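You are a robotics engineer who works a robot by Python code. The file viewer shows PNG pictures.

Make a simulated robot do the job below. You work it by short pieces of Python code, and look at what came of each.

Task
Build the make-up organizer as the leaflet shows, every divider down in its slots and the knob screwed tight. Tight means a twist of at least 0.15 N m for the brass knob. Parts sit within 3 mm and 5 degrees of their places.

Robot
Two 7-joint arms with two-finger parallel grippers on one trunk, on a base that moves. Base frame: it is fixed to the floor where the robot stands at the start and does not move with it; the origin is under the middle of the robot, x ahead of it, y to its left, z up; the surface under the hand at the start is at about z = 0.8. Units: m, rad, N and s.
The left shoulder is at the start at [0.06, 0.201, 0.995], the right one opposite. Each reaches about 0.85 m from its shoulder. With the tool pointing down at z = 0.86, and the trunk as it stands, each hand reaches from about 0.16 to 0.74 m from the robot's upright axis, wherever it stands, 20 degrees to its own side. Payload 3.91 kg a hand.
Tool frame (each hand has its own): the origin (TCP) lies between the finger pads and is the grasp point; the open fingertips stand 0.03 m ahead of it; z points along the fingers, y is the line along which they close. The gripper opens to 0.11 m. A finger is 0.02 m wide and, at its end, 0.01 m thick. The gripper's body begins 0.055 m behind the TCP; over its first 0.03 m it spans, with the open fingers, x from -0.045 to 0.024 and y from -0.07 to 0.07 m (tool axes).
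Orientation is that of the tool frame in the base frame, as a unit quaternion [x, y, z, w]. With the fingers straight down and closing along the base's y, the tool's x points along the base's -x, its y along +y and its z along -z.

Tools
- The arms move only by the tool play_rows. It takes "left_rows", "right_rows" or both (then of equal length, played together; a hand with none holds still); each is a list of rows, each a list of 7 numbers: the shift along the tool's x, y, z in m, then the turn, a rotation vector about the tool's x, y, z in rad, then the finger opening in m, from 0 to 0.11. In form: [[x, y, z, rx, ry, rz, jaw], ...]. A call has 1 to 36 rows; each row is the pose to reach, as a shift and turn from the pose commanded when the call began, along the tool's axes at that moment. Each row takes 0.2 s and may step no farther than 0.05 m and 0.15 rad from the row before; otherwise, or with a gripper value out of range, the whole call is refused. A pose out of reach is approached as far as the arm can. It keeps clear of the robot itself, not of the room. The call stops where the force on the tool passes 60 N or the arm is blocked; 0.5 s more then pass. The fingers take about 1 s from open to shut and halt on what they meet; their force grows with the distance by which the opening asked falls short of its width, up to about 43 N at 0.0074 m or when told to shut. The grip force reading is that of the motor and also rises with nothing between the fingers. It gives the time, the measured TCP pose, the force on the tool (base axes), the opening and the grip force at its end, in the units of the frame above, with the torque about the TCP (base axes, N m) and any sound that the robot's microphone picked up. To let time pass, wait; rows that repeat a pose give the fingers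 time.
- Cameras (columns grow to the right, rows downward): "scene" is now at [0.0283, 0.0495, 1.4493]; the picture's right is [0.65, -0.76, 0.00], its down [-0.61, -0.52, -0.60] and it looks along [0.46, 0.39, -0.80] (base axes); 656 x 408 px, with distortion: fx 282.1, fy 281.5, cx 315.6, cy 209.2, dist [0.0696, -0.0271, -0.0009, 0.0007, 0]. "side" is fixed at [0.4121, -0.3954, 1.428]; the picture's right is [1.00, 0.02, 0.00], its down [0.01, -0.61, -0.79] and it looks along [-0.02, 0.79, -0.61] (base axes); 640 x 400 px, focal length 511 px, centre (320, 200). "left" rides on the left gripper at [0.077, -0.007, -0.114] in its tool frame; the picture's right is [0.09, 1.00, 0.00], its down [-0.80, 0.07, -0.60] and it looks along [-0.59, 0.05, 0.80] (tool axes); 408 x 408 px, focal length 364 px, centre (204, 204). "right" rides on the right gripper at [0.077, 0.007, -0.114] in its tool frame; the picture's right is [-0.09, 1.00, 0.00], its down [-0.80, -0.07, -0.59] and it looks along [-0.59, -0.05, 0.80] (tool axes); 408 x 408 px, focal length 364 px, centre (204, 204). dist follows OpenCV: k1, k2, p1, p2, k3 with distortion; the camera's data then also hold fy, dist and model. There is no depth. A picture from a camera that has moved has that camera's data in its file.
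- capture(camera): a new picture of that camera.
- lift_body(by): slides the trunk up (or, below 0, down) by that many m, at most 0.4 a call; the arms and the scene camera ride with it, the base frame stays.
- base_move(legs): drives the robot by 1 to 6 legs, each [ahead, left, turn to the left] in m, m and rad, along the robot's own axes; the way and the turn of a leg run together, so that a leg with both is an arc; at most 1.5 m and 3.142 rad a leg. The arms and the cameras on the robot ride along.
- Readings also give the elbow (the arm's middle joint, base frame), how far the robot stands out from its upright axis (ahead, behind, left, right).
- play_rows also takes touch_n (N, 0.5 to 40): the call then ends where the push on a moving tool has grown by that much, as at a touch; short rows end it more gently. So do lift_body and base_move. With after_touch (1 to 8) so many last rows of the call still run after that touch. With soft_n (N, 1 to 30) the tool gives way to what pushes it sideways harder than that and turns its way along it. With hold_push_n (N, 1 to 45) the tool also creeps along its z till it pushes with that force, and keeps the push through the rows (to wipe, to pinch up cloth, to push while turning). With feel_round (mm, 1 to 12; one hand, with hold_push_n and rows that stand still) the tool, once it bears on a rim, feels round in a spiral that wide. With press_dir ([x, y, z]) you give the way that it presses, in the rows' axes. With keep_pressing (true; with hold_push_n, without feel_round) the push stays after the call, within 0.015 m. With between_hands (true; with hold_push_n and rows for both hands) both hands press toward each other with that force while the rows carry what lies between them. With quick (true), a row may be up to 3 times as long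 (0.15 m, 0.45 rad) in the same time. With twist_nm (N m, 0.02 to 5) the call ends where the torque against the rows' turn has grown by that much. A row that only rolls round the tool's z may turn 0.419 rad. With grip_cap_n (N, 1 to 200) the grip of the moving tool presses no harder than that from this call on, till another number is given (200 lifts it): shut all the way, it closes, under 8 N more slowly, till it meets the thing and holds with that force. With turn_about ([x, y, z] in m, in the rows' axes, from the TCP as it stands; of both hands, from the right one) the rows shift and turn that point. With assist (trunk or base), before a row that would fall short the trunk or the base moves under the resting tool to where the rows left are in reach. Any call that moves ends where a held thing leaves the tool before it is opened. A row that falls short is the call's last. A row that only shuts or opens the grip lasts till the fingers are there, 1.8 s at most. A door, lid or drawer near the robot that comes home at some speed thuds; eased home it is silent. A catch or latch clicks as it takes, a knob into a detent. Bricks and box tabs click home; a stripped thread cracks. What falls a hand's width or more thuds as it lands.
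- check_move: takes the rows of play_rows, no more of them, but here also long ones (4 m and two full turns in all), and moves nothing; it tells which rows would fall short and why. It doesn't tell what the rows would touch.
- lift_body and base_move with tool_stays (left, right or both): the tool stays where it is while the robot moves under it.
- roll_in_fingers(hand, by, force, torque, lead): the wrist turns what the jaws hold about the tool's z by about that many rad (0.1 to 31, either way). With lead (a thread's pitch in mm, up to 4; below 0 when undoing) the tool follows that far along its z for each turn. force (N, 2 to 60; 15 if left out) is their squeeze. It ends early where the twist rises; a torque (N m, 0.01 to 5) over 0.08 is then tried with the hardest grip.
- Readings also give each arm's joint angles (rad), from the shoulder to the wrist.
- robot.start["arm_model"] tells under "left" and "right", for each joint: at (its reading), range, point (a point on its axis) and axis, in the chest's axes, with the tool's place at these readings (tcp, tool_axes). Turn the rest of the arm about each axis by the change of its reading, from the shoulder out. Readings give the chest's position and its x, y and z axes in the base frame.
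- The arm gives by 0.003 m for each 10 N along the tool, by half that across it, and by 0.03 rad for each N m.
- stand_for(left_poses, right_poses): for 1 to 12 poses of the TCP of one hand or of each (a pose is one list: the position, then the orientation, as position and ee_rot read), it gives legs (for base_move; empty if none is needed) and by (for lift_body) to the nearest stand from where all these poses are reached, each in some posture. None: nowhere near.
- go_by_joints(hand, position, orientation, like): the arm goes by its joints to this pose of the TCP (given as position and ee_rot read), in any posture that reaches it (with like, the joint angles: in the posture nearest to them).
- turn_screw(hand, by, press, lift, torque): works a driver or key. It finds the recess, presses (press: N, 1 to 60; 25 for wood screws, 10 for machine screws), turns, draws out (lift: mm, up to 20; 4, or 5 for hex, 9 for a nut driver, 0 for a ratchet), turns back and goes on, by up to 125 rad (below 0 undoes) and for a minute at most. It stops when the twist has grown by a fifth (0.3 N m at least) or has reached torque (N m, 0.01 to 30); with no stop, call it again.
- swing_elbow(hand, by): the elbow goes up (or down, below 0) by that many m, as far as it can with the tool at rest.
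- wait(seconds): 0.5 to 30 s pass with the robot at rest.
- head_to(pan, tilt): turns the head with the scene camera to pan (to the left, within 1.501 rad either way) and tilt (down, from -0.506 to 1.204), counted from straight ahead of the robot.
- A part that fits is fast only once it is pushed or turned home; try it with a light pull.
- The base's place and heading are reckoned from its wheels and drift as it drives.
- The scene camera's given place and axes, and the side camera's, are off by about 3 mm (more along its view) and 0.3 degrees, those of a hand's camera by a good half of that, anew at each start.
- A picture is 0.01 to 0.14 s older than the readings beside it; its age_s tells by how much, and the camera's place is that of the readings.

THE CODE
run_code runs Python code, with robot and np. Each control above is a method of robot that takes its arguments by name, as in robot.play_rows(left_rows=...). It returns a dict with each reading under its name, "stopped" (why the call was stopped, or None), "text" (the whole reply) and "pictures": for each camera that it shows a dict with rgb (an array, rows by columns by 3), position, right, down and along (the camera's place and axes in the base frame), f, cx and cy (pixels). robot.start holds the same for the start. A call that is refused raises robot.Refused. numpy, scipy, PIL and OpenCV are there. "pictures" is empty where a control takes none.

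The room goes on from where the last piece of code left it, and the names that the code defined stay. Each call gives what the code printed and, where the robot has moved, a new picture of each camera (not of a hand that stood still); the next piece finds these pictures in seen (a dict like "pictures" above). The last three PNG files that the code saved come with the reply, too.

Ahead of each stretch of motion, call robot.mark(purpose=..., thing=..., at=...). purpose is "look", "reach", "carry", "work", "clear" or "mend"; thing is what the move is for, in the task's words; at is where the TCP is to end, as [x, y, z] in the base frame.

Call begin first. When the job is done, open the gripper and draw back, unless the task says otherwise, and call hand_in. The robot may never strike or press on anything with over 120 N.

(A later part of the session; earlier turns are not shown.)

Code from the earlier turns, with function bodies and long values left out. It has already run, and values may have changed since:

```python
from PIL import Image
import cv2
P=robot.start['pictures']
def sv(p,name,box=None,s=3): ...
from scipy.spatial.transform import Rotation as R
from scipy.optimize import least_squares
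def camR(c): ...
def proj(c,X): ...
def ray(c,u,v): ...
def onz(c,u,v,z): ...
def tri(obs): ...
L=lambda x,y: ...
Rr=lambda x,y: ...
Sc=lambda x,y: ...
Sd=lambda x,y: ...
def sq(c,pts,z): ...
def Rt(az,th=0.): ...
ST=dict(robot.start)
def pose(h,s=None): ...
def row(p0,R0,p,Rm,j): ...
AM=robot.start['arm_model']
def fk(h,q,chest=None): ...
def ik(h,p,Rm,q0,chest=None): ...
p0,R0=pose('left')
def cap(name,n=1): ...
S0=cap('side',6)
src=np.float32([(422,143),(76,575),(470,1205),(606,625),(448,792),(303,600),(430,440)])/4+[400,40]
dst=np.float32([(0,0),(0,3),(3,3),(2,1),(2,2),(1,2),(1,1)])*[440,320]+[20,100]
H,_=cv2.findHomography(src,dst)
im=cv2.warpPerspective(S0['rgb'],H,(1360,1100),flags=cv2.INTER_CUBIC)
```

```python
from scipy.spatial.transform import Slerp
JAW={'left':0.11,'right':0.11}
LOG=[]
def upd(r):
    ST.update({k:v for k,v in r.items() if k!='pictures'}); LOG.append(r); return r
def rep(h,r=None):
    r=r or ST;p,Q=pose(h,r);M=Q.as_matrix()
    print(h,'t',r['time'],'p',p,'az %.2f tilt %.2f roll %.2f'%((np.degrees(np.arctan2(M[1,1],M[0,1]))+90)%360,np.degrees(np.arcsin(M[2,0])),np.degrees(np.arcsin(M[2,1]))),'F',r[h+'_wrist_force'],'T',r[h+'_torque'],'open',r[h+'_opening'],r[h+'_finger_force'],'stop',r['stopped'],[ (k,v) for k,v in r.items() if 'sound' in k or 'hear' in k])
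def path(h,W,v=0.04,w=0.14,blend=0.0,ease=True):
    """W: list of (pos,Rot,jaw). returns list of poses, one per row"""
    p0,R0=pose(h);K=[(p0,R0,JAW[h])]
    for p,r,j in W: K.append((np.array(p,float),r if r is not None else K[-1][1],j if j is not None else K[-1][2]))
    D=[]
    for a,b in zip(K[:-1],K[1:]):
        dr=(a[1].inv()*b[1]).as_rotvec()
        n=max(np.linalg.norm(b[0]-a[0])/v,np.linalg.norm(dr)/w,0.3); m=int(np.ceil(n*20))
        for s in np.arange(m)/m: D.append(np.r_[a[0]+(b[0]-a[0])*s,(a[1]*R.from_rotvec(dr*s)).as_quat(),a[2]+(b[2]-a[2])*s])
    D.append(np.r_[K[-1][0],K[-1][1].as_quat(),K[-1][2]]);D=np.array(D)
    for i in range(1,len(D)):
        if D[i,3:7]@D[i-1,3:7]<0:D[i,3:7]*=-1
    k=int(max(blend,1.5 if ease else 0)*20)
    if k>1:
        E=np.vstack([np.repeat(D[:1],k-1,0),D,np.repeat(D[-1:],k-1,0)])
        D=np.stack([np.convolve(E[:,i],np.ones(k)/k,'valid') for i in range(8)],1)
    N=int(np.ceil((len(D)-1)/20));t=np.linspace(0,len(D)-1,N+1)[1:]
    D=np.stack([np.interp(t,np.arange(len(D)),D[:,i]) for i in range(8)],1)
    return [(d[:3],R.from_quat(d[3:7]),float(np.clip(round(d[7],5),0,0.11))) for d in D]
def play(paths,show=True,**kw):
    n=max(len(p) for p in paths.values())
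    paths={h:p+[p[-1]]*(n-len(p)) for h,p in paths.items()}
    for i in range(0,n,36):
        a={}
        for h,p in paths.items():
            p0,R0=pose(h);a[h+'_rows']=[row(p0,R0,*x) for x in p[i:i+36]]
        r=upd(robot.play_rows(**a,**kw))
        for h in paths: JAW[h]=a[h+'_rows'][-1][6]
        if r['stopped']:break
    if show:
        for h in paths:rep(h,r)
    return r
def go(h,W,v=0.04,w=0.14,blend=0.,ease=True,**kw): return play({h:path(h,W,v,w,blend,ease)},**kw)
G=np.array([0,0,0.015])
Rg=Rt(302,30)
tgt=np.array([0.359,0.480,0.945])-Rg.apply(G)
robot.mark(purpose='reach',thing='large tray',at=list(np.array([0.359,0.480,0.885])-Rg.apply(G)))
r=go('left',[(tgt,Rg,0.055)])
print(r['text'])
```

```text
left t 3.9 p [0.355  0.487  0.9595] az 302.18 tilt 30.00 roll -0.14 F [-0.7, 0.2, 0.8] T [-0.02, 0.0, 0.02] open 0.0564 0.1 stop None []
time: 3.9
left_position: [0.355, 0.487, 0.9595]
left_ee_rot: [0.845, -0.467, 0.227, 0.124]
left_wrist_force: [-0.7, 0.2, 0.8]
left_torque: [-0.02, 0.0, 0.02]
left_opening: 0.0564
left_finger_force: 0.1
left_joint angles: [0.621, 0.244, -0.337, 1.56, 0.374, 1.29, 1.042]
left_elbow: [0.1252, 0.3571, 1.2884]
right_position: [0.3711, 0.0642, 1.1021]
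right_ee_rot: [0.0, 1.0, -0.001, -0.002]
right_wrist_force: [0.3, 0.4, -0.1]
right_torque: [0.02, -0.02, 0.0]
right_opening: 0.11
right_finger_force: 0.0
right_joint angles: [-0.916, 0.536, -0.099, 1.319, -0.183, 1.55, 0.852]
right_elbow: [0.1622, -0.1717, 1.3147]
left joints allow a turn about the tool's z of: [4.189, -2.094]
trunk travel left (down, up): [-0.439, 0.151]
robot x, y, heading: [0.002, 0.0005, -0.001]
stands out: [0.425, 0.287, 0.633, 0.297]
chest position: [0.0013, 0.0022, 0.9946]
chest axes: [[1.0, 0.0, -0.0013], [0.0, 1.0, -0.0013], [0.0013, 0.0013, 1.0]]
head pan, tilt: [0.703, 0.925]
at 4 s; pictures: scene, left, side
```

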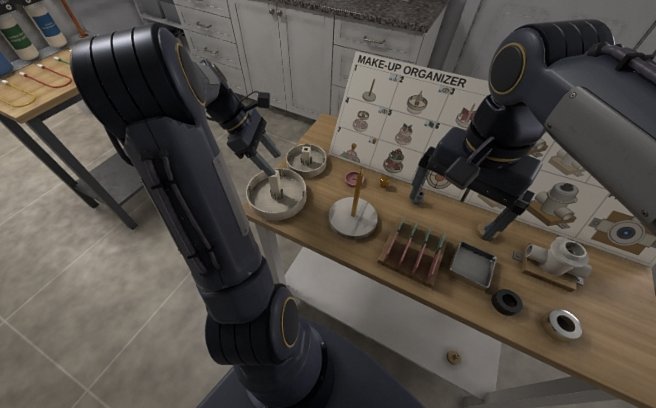

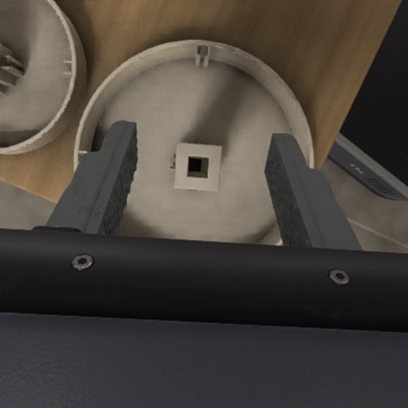

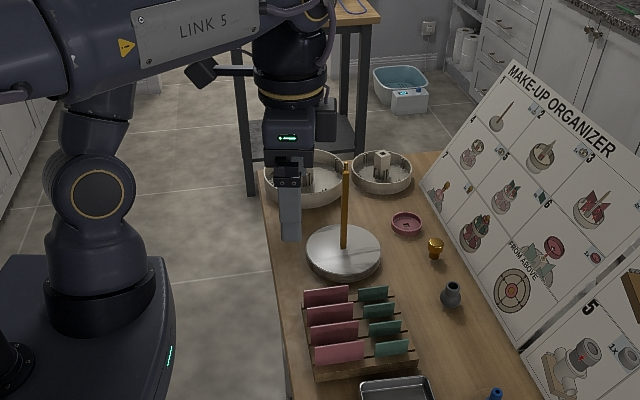

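```python
L1=cap('left',4);Sc1=cap('scene',4)
def ov(c,name,curves=(),box=None,s=3,gain=1.,pts=()):
    im=c['rgb'];box=box or (0,0,im.shape[1],im.shape[0])
    im=cv2.resize(im[box[1]:box[3],box[0]:box[2]],None,fx=s,fy=s,interpolation=cv2.INTER_CUBIC)
    im=np.ascontiguousarray(np.clip(im*float(gain),0,255).astype(np.uint8))
    for X in curves:
        q=(proj(c,X)-box[:2])*s-0.5
        if len(q)==1: cv2.circle(im,tuple(int(a) for a in q[0]*16),48,(0,255,255),1,cv2.LINE_AA,4)
        else: cv2.polylines(im,[(q*16).round().astype(np.int32)],False,(0,255,255),1,cv2.LINE_AA,4)
    for q in pts:
        q=(np.array(q)-box[:2])*s-0.5;cv2.circle(im,tuple(int(a) for a in q*16),20,(255,0,0),-1,cv2.LINE_AA,4)
    Image.fromarray(im).save(name)
def circ(x,y,z,r,n=90,a0=0,a1=360):
    a=np.radians(np.linspace(a0,a1,n));return np.c_[x+r*np.cos(a),y+r*np.sin(a),np.full(n,z)]
def sqr(x,y,z,s,yaw): return circ(x,y,z,s/2**.5,5,yaw+45,yaw+405)
p,Q=pose('left');o=ST['left_opening']/2
fing=[p+Q.apply([[0.01,s*o,-0.03],[0.01,s*o,0.03],[-0.01,s*o,0.03],[-0.01,s*o,-0.03]]) for s in(1,-1)]
ov(L1,'a.png',fing,(60,30,330,250),5)
ov(L1,'b.png',[],(160,130,240,200),14)
ov(L1,'c.png',[],(180,30,230,80),18)
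for c,s in((L1,ST),(P['left'],robot.start)):
    p,Q=pose('left',s);print(Q.inv().apply(c['position']-p),camR(c)@Q.as_matrix())
p,Q=pose('right',robot.start);c=P['right'];print(Q.inv().apply(c['position']-p),camR(c)@Q.as_matrix())
```

```text
[ 0.0783 -0.0081 -0.1145] [[ 0.0855  0.9963 -0.0002]
 [-0.8009  0.0686 -0.5949]
 [-0.5927  0.051   0.8038]]
[ 0.0772 -0.0074 -0.1142] [[ 0.0882  0.9961 -0.0011]
 [-0.8     0.0701 -0.5958]
 [-0.5934  0.0534  0.8031]]
[ 0.0763  0.0055 -0.1144] [[-0.0876  0.9962 -0.0001]
 [-0.7998 -0.0704 -0.5961]
 [-0.5938 -0.0521  0.8029]]
at 4 s; pictures: a.png, b.png, c.png
```

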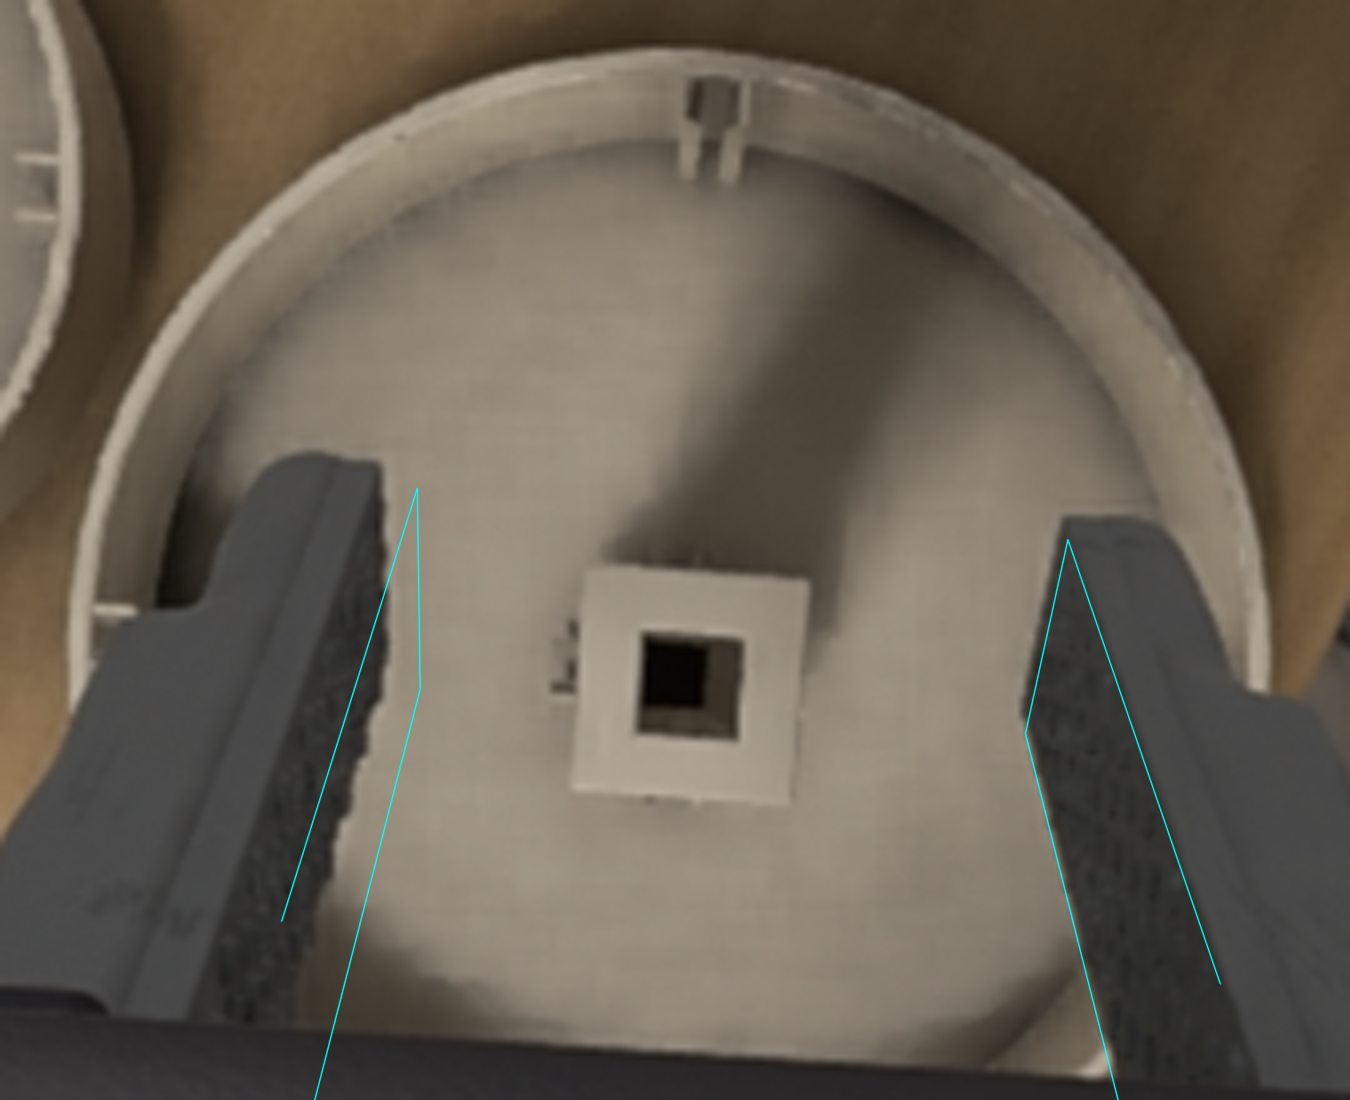

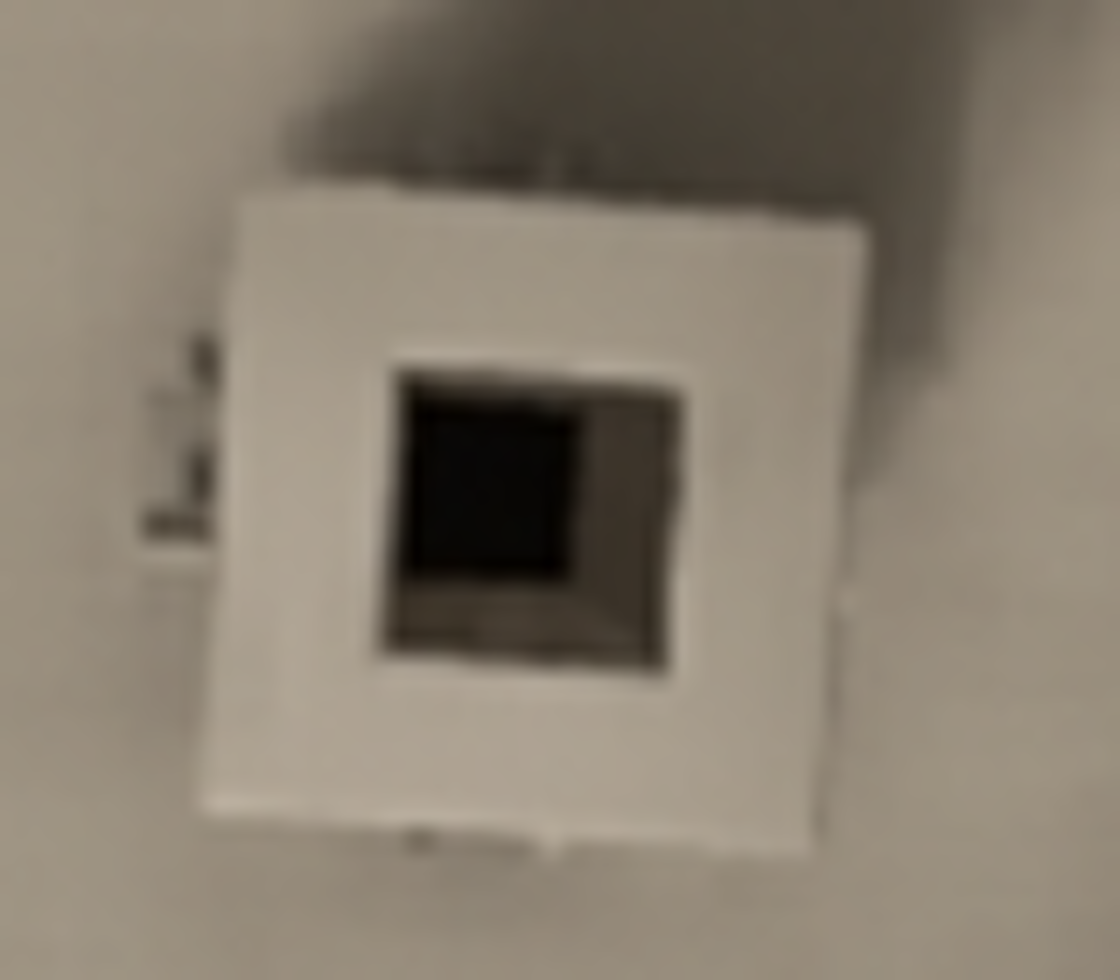

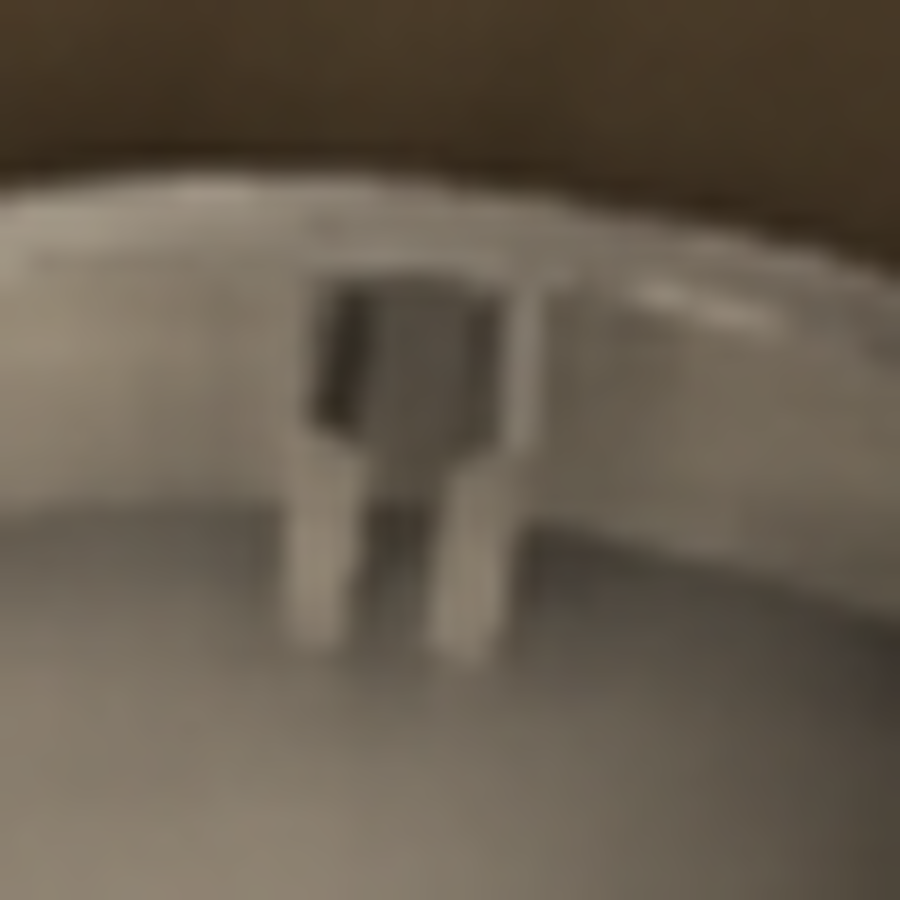

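```python
from scipy.ndimage import map_coordinates, gaussian_filter
R1=cap('right',4);print(R1['position'],R1['right'],R1['along'],Sc1['position'])
PR=dict(bx=0.359,by=0.480,byaw=32.,bR=0.084,bzr=0.838,bzh=0.897,hs=0.023,ho=0.0103,sx=0.520,sy=0.509,syaw=32.,sR=0.063,szr=0.828,szh=0.859,
        px=0.437,py=0.263,pR=0.063,pz=0.82,dx=0.557,dy=0.346,dR=0.028,dz=0.812)
for n in('left','right','scene','side'):
    for i in range(6):PR[n+str(i)]=0.
def cc(c,n,Pm=None):
    Pm=Pm or PR;d=np.array([Pm[n+str(i)] for i in range(6)]);M=camR(c)
    M2=R.from_rotvec(d[3:]).as_matrix().T@M;o=dict(c);o['position']=np.array(c['position'])+M.T@d[:3];o['right'],o['down'],o['along']=M2;return o
def seg(a,b,n=10,m=0.12): t=np.linspace(m,1-m,n)[:,None];return np.array(a)*(1-t)+np.array(b)*t
def edges(c,X,k=3,pol=0,thr=4,chan=None):
    q=proj(c,X);t=np.gradient(q,axis=0);t/=np.linalg.norm(t,axis=1)[:,None];nn=np.c_[t[:,1],-t[:,0]]
    s=np.arange(-k-1,k+1.01,0.1);S=q[:,None]+nn[:,None]*s[None,:,None]
    im=c['rgb'].astype(float)@np.array(chan if chan is not None else [0.1,0.3,0.6])
    I=map_coordinates(im,[S[...,1]-.5,S[...,0]-.5],order=3,mode='nearest')
    g=(I[:,14:]-I[:,:-14])/1.4;ss=s[7:-7]
    g=np.abs(g) if pol==0 else g*pol
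    i=g.argmax(1);H,W=im.shape
    ok=(g.max(1)>thr)&(i>0)&(i<len(ss)-1)&(q[:,0]>3)&(q[:,0]<W-3)&(q[:,1]>3)&(q[:,1]<H-3)
    return q+nn*ss[i][:,None],nn,ok
def fit(F,free,PT=(),ks=(4,2.5,1.5),prior={},Pm=None,verbose=True):
    """F: (cam,name,fn,pol,mask[,chan]); PT: (cam,name,fn,uv,weight)"""
    Pm=PR if Pm is None else Pm
    for k in ks:
        O=[]
        for f in F:
            c,n,fn,pol,mask=f[:5]
            q,nn,ok=edges(cc(c,n,Pm),fn(Pm),k,pol,chan=f[5] if len(f)>5 else None)
            if mask is not None: ok&=mask(q)
            O.append((q,nn,ok))
        def res(x,split=False):
            Z=dict(Pm);Z.update(zip(free,x));o=[]
            for f,(q,nn,ok) in zip(F,O): o.append((((proj(cc(f[0],f[1],Z),f[2](Z))-q)*nn).sum(1))[ok])
            for c,n,fn,uv,w in PT: o.append((proj(cc(c,n,Z),fn(Z))[0]-uv)*w)
            if split:return o
            for a in free:
                if a in prior:o.append(np.repeat((Z[a]-prior[a][0])/prior[a][1]*0.1,25))
            return np.concatenate(o)
        r=least_squares(res,[Pm[a] for a in free],loss='cauchy',f_scale=0.2*k,x_scale=[1 if 'yaw' in a else 0.001 for a in free])
        Pm.update(zip(free,map(float,r.x)))
    if verbose:
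        print({a:round(Pm[a],4) for a in free})
        print([(len(a),round(float(np.median(np.abs(a))),2)) if len(a) else (0,) for a in res(r.x,True)])
    return O
def cF(a,b,z,r,n=80,a0=0,a1=356): return lambda Z:circ(Z[a],Z[b],Z[z],Z[r],n,a0,a1)
def sF(a,b,z,s,yw,i,n=8): return lambda Z:seg(*sqr(Z[a],Z[b],Z[z],Z[s],Z[yw])[i:i+2],n,0.2)
top=lambda q:q[:,1]<228
# pol: +1 = brighter inside for ccw curves seen from above
F=[]
L0=P['left']
for c,n,m in((L0,'left',top),(L1,'left',lambda q:q[:,1]<160),(Sc1,'scene',None),(S0,'side',lambda q:(q[:,0]>317))):
    F+=[(c,n,cF('bx','by','bzr','bR'),1,m),(c,n,cF('sx','sy','szr','sR'),1,m)]
for i in range(4):
    for c in(L0,L1): F+=[(c,'left',sF('bx','by','bzh','hs','byaw',i),1,None),(c,'left',sF('bx','by','bzh','ho','byaw',i),-1,None)]
    F+=[(L0,'left',sF('sx','sy','szh','hs','syaw',i),1,None),(L0,'left',sF('sx','sy','szh','ho','syaw',i),-1,None)]
PT=[(Sc1,'scene',lambda Z:[Z['bx'],Z['by'],Z['bzh']],Sc(262,259)[1:],2),(Sc1,'scene',lambda Z:[Z['sx'],Z['sy'],Z['szh']],Sc(456,115)[1:],2),(S0,'side',lambda Z:[Z['sx'],Z['sy'],Z['szh']],Sd(570,94)[1:],2)]
CP={n+str(i):(0,(0.003 if i<3 else 0.005)*(0.6 if n in('left','right') else 1)) for n in('left','right','scene','side') for i in range(6)}
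geo='bx by byaw bR bzr bzh hs ho sx sy syaw sR szr szh'.split()
O=fit(F,geo+[n+str(i) for n in('left','scene','side') for i in range(6)],PT,ks=(6,4,2.5,1.5),prior=CP)
def show(F,O,c,name,box=None,s=3,gain=1,Pm=None):
    Pm=Pm or PR;I=[i for i,f in enumerate(F) if f[0] is c]
    ov(cc(c,F[I[0]][1],Pm),name,[F[i][2](Pm) for i in I],box,s,gain,np.vstack([O[i][0][O[i][2]] for i in I]))
show(F,O,L0,'a.png',(130,0,330,240),4);show(F,O,L1,'b.png',(0,0,330,240),4);show(F,O,Sc1,'c.png',(230,130,400,250),6)
```

```text
[0.2955 0.0697 1.2169] [ 0.0876  0.9961 -0.0013] [ 0.5898 -0.053  -0.8058] [0.0285 0.0498 1.4493]
{'bx': 0.3595, 'by': 0.4825, 'byaw': 32.9228, 'bR': 0.0851, 'bzr': 0.8374, 'bzh': 0.9016, 'hs': 0.024, 'ho': 0.0106, 'sx': 0.522, 'sy': 0.5119, 'syaw': 32.3287, 'sR': 0.0645, 'szr': 0.8276, 'szh': 0.8596, 'left0': 0.0008, 'left1': 0.0011, 'left2': 0.0008, 'left3': -0.0046, 'left4': 0.0026, 'left5': 0.0005, 'scene0': -0.0027, 'scene1': -0.0025, 'scene2': 0.0068, 'scene3': -0.0014, 'scene4': -0.0016, 'scene5': -0.0001, 'side0': -0.0009, 'side1': -0.0029, 'side2': 0.0002, 'side3': -0.002, 'side4': -0.0013, 'side5': 0.0019}
[(55, 0.1), (79, 0.09), (39, 0.12), (26, 0.19), (72, 0.11), (75, 0.23), (29, 0.28), (78, 0.15), (6, 0.9), (8, 0.23), (8, 0.3), (8, 0.57), (2, 1.36), (8, 0.16), (8, 0.15), (8, 0.09), (8, 0.68), (8, 0.27), (8, 0.11), (8, 0.2), (8, 0.24), (8, 0.11), (8, 0.1), (8, 0.15), (8, 0.09), (8, 0.35), (8, 0.18), (8, 0.04), (8, 0.12), (8, 0.12), (8, 0.28), (8, 0.18), (2, 0.41), (2, 0.13), (2, 0.34)]
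at 4 s; pictures: a.png, b.png, c.png
```

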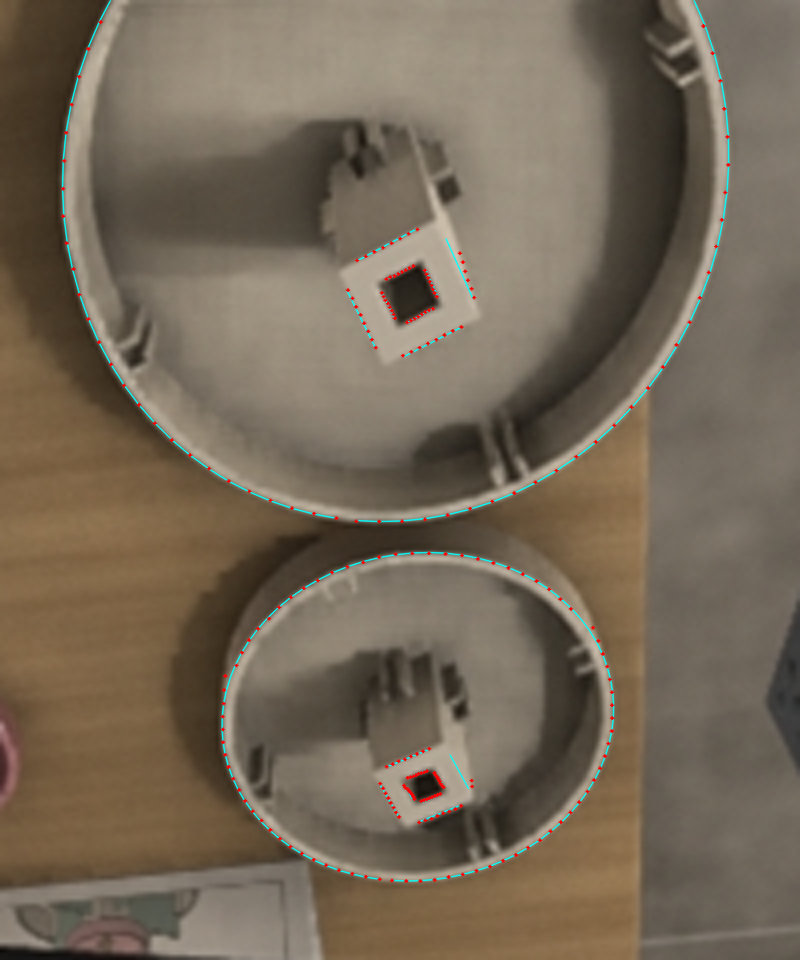

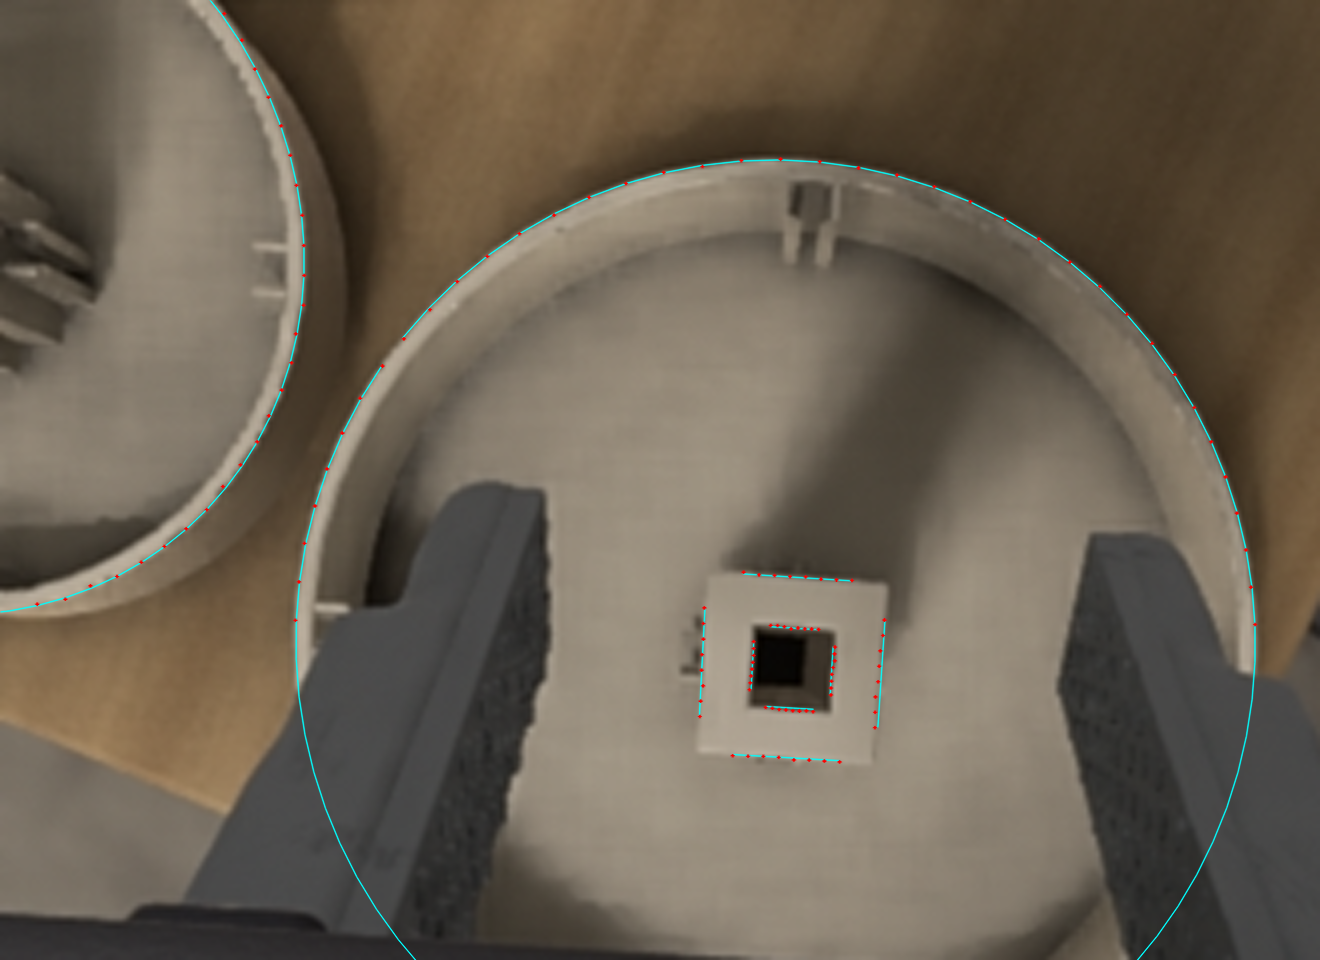

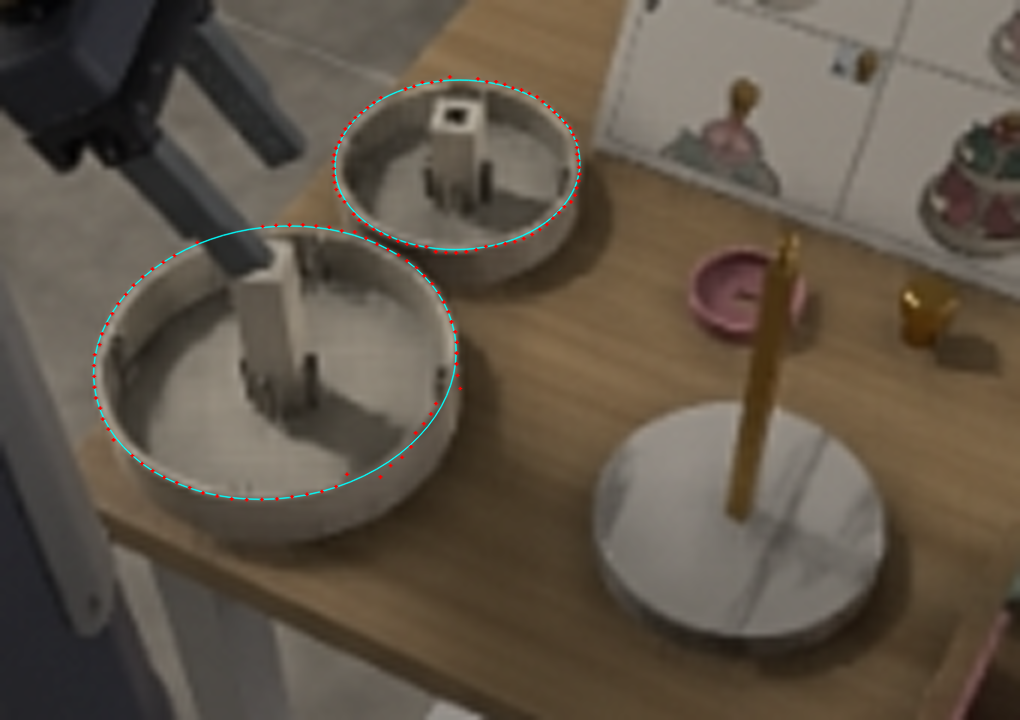

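```python
PR.update(px=0.438,py=0.265,pz=0.82,pR=0.0625,ptz=0.999,psz=0.98,pyaw=9.,ps=0.0095)
R0c=P['right']
F2=[(L0,'left',cF('px','py','pz','pR',30,30,110),1,lambda q:q[:,0]>78),(R0c,'right',cF('px','py','pz','pR',20,-40,20),1,lambda q:q[:,0]>375),
    (Sc1,'scene',cF('px','py','pz','pR'),1,None),(S0,'side',cF('px','py','pz','pR'),1,None),(L0,'left',cF('px','py','pz','pR',30,110,220),1,None),(R0c,'right',cF('px','py','pz','pR',40,170,300),1,None)]
PT2=[(S0,'side',lambda Z:[Z['px'],Z['py'],Z['ptz']],(325+253/12,155+92/12),2),(Sc1,'scene',lambda Z:[Z['px'],Z['py'],Z['ptz']],Sc(791,235)[1:],2)]
O=fit(F2,'px py pz pR ptz'.split()+['right%d'%i for i in range(6)],PT2,prior=CP)
O=fit(F+F2,geo+'px py pz pR ptz'.split()+list(CP),PT+PT2,ks=(2.5,1.5),prior=CP)
def postc(Z=PR): 
    a=sqr(Z['px'],Z['py'],Z['pz'],Z['ps'],Z['pyaw']);b=sqr(Z['px'],Z['py'],Z['psz'],Z['ps'],Z['pyaw'])
    return [a,b,circ(Z['px'],Z['py'],Z['ptz'],0.003),circ(Z['px'],Z['py'],Z['pz'],Z['pR'])]+[np.array([a[i],b[i]]) for i in range(4)]
ov(cc(L0,'left'),'a.png',postc(),(0,30,110,160),8);ov(cc(R0c,'right'),'b.png',postc(),(320,0,408,140),8);ov(cc(S0,'side'),'c.png',postc(),(300,155,390,290),8)
```

```text
{'px': 0.4372, 'py': 0.2671, 'pz': 0.819, 'pR': 0.0652, 'ptz': 0.9967, 'right0': 0.002, 'right1': 0.0003, 'right2': 0.0017, 'right3': -0.0002, 'right4': 0.0011, 'right5': 0.0009}
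[(22, 0.34), (10, 0.1), (79, 0.11), (76, 0.37), (24, 0.2), (34, 0.43), (2, 0.32), (2, 0.16)]
{'bx': 0.3595, 'by': 0.4825, 'byaw': 32.8276, 'bR': 0.0851, 'bzr': 0.8375, 'bzh': 0.9017, 'hs': 0.024, 'ho': 0.0106, 'sx': 0.5218, 'sy': 0.5119, 'syaw': 32.272, 'sR': 0.0645, 'szr': 0.8279, 'szh': 0.86, 'px': 0.437, 'py': 0.267, 'pz': 0.8194, 'pR': 0.0653, 'ptz': 0.9975, 'left0': 0.0008, 'left1': 0.0012, 'left2': 0.0007, 'left3': -0.0046, 'left4': 0.0027, 'left5': 0.0006, 'right0': 0.0017, 'right1': 0.0004, 'right2': 0.0015, 'right3': -0.0005, 'right4': 0.0011, 'right5': 0.001, 'scene0': -0.0027, 'scene1': -0.0026, 'scene2': 0.0058, 'scene3': -0.0015, 'scene4': -0.0015, 'scene5': -0.0008, 'side0': -0.002, 'side1': -0.0039, 'side2': -0.0026, 'side3': -0.0027, 'side4': -0.0007, 'side5': 0.0021}
[(55, 0.11), (79, 0.09), (39, 0.1), (26, 0.19), (72, 0.1), (75, 0.22), (29, 0.31), (77, 0.18), (6, 0.9), (8, 0.27), (8, 0.22), (8, 0.6), (2, 1.31), (8, 0.17), (8, 0.13), (8, 0.09), (8, 0.68), (8, 0.3), (8, 0.1), (8, 0.15), (8, 0.24), (8, 0.11), (8, 0.1), (8, 0.1), (8, 0.08), (8, 0.34), (8, 0.18), (8, 0.06), (8, 0.12), (8, 0.11), (8, 0.28), (8, 0.18), (22, 0.39), (10, 0.08), (79, 0.09), (76, 0.3), (24, 0.15), (35, 0.3), (2, 0.4), (2, 0.15), (2, 0.43), (2, 0.55), (2, 0.22)]
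at 4 s; pictures: a.png, b.png, c.png
```

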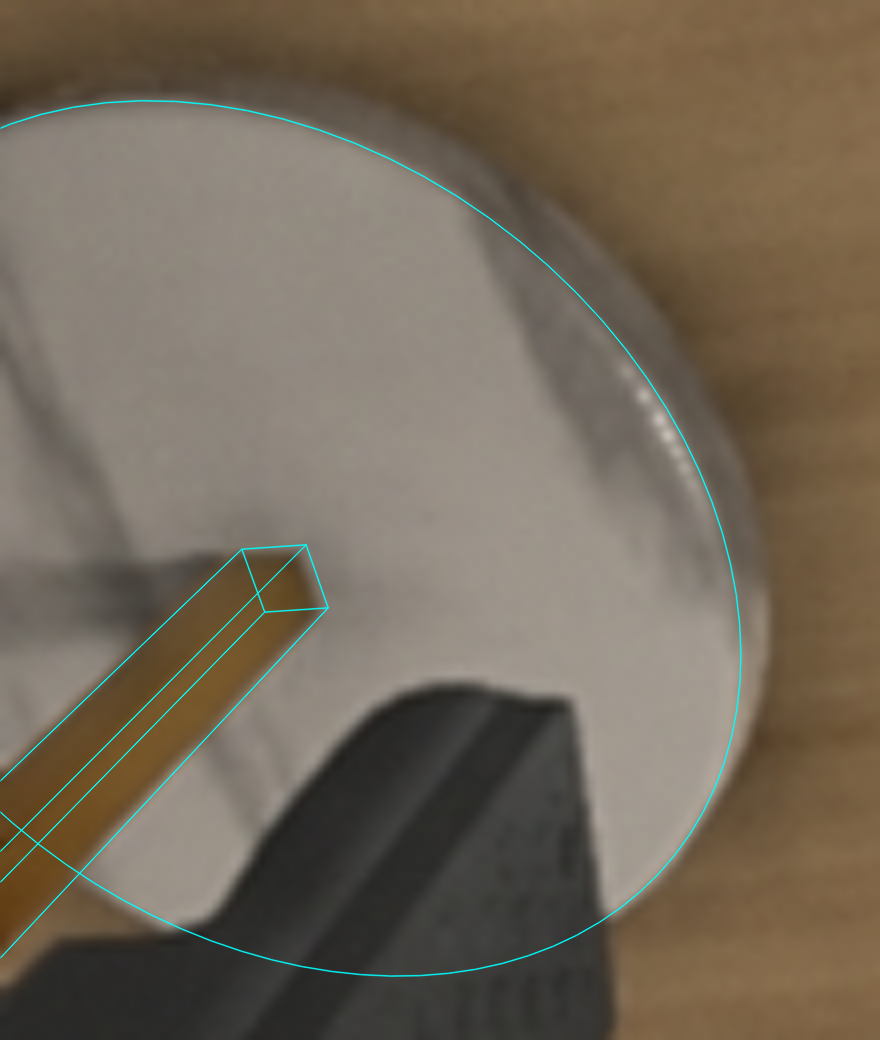

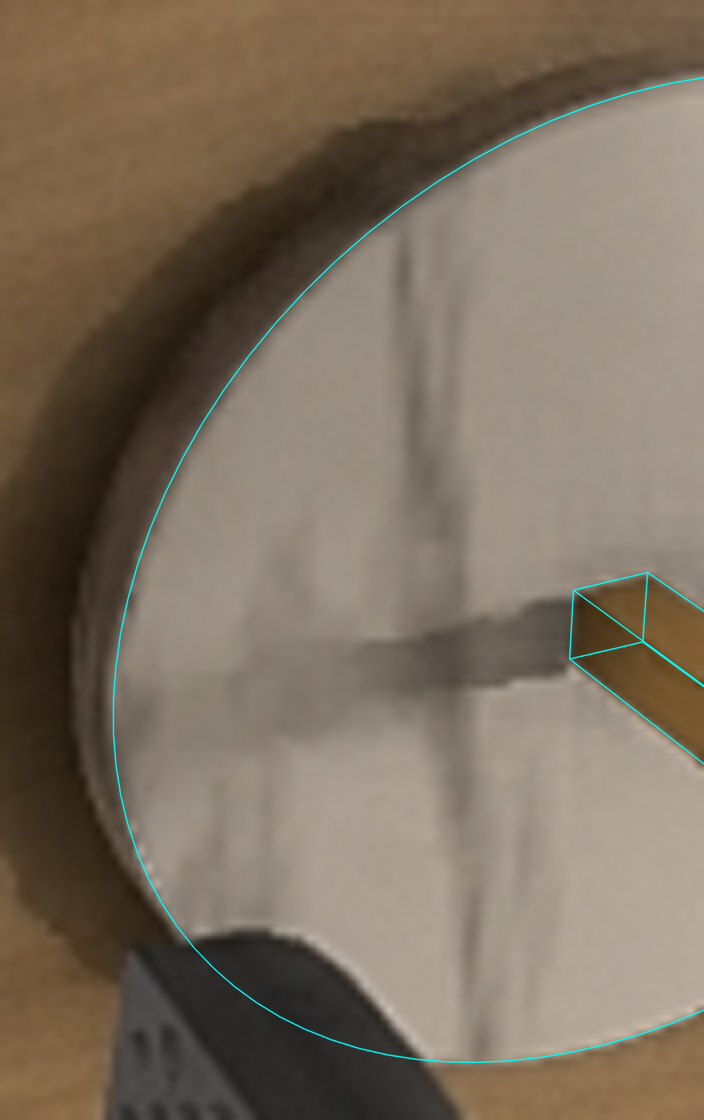

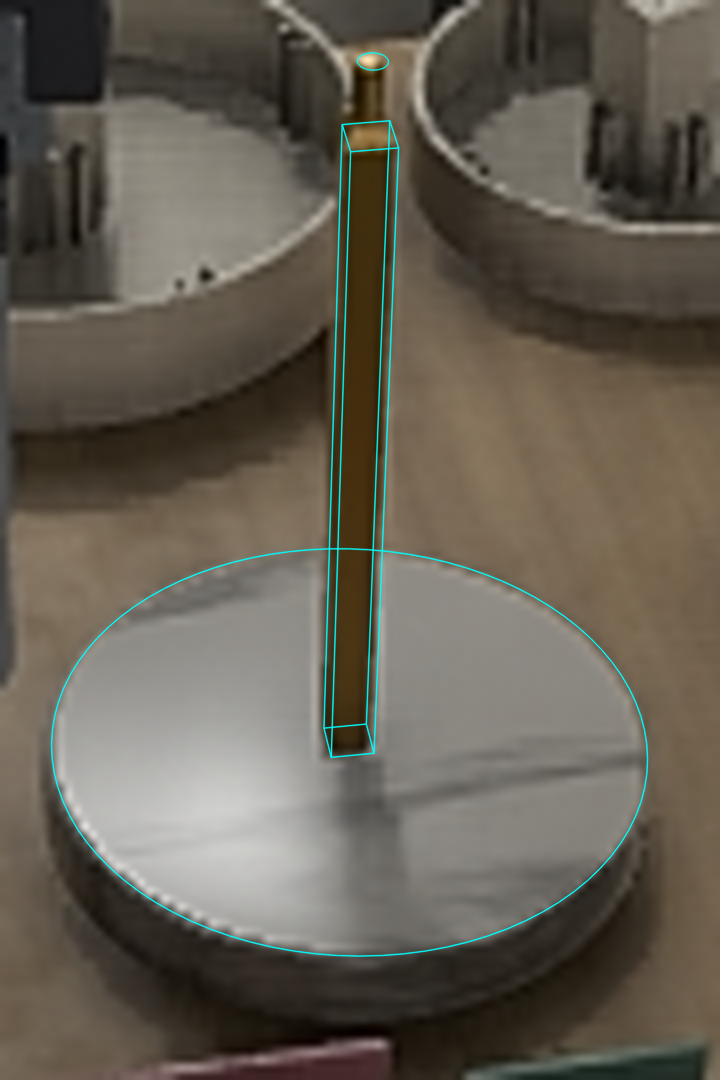

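```python
def grip(h,j,n=1,**kw):
    r=upd(robot.play_rows(**{h+'_rows':[[0,0,0,0,0,0,j]]*n},**kw));JAW[h]=j;rep(h,r);return r
Rg=Rt(270+PR['byaw'],30)
tgt=np.array([PR['bx'],PR['by'],PR['bzh']-0.014])-Rg.apply(G)
print(tgt)
go('left',[(tgt,Rg,0.042)],v=0.02)
L2=cap('left',2)
grip('left',0.0,grip_cap_n=35)
L3=cap('left',2)
```

```text
[0.3554 0.4888 0.9007]
left t 6.0 p [0.3546 0.4869 0.9014] az 302.53 tilt 30.09 roll 0.16 F [-0.6, -0.5, 0.3] T [0.01, -0.02, -0.04] open 0.0434 0.1 stop None []
left t 7.1 p [0.3545 0.4868 0.9014] az 302.58 tilt 29.99 roll -0.03 F [0.3, 0.6, 1.0] T [0.09, -0.12, 0.07] open 0.0238 34.5 stop None []
at 7 s; pictures: scene, left, side
```

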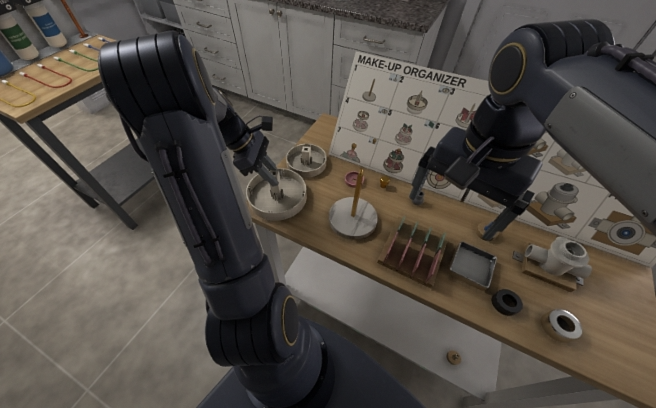

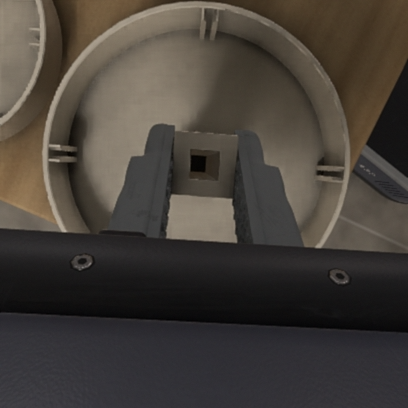

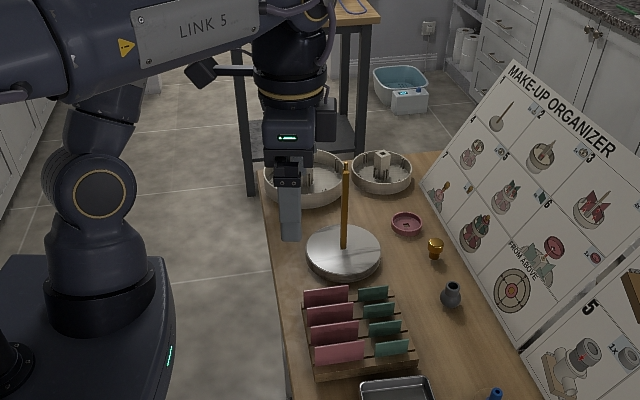

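```python
for c,s in((L2,LOG[-2]),(L3,LOG[-1])):
    p,Q=pose('left',s);print(c['position'],Q.inv().apply(c['position']-p),(camR(c)@Q.as_matrix()).ravel())
fm=lambda q:(q[:,1]<228)
F3=[(L2,'left',cF('bx','by','bzr','bR'),1,fm),(L2,'left',cF('sx','sy','szr','sR'),1,fm)]
for i in range(4):F3+=[(L2,'left',sF('bx','by','bzh','hs','byaw',i),0,None),(L2,'left',sF('bx','by','bzh','ho','byaw',i),-1,None)]
O=fit(F+F2+F3,geo+'px py pz pR ptz'.split()+list(CP),PT+PT2,ks=(3,1.5),prior=CP)
Z=dict(PR)
F4=[(L3,'left',cF('bx','by','bzr','bR'),1,fm)]+[(L3,'left',sF('bx','by','bzh','ho','byaw',i),-1,None) for i in range(4)]
O4=fit(F4,['bx','by','byaw'],Pm=Z)
show(F+F2+F3,O,L2,'a.png',(0,0,408,240),3);show(F4,O4,L3,'b.png',(0,0,408,240),3,Pm=Z)
```

```text
[0.3655 0.4834 1.0392] [ 0.0767 -0.0069 -0.1148] [ 0.0895  0.996   0.0015 -0.8011  0.0729 -0.5941 -0.5918  0.052   0.8044]
[0.3647 0.483  1.0387] [ 0.0762 -0.0066 -0.1146] [ 0.0894  0.996  -0.0003 -0.8019  0.0718 -0.5931 -0.5907  0.0532  0.8051]
{'bx': 0.3594, 'by': 0.4825, 'byaw': 32.3475, 'bR': 0.085, 'bzr': 0.8379, 'bzh': 0.9021, 'hs': 0.0239, 'ho': 0.0107, 'sx': 0.5216, 'sy': 0.5119, 'syaw': 32.4617, 'sR': 0.0644, 'szr': 0.8282, 'szh': 0.8602, 'px': 0.4369, 'py': 0.2672, 'pz': 0.8196, 'pR': 0.0653, 'ptz': 0.9976, 'left0': 0.0008, 'left1': 0.0014, 'left2': 0.0008, 'left3': -0.0038, 'left4': 0.0026, 'left5': 0.0007, 'right0': 0.0019, 'right1': 0.0004, 'right2': 0.0014, 'right3': -0.0004, 'right4': 0.0013, 'right5': 0.001, 'scene0': -0.0027, 'scene1': -0.0029, 'scene2': 0.0062, 'scene3': -0.0017, 'scene4': -0.0017, 'scene5': -0.0005, 'side0': -0.0019, 'side1': -0.0041, 'side2': -0.0019, 'side3': -0.0026, 'side4': -0.001, 'side5': 0.0026}
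[(55, 0.1), (79, 0.07), (39, 0.11), (26, 0.2), (72, 0.17), (75, 0.25), (29, 0.33), (77, 0.15), (6, 0.95), (8, 0.36), (8, 0.37), (8, 0.46), (2, 1.4), (8, 0.22), (8, 0.07), (8, 0.17), (8, 0.6), (8, 0.14), (8, 0.17), (8, 0.2), (8, 0.14), (8, 0.21), (8, 0.2), (8, 0.06), (8, 0.04), (8, 0.46), (8, 0.12), (8, 0.09), (8, 0.24), (8, 0.12), (8, 0.35), (8, 0.27), (22, 0.35), (10, 0.08), (79, 0.08), (76, 0.29), (24, 0.16), (35, 0.33), (10, 0.95), (1, 1.29), (8, 0.16), (8, 0.6), (0,), (0,), (8, 0.14), (8, 0.34), (3, 0.35), (0,), (2, 0.41), (2, 0.15), (2, 0.39), (2, 0.53), (2, 0.22)]
{'bx': 0.3569, 'by': 0.4808, 'byaw': 32.2738}
[(25, 1.12), (8, 0.22), (8, 0.29), (8, 0.5), (8, 0.24)]
at 7 s; pictures: a.png, b.png
```

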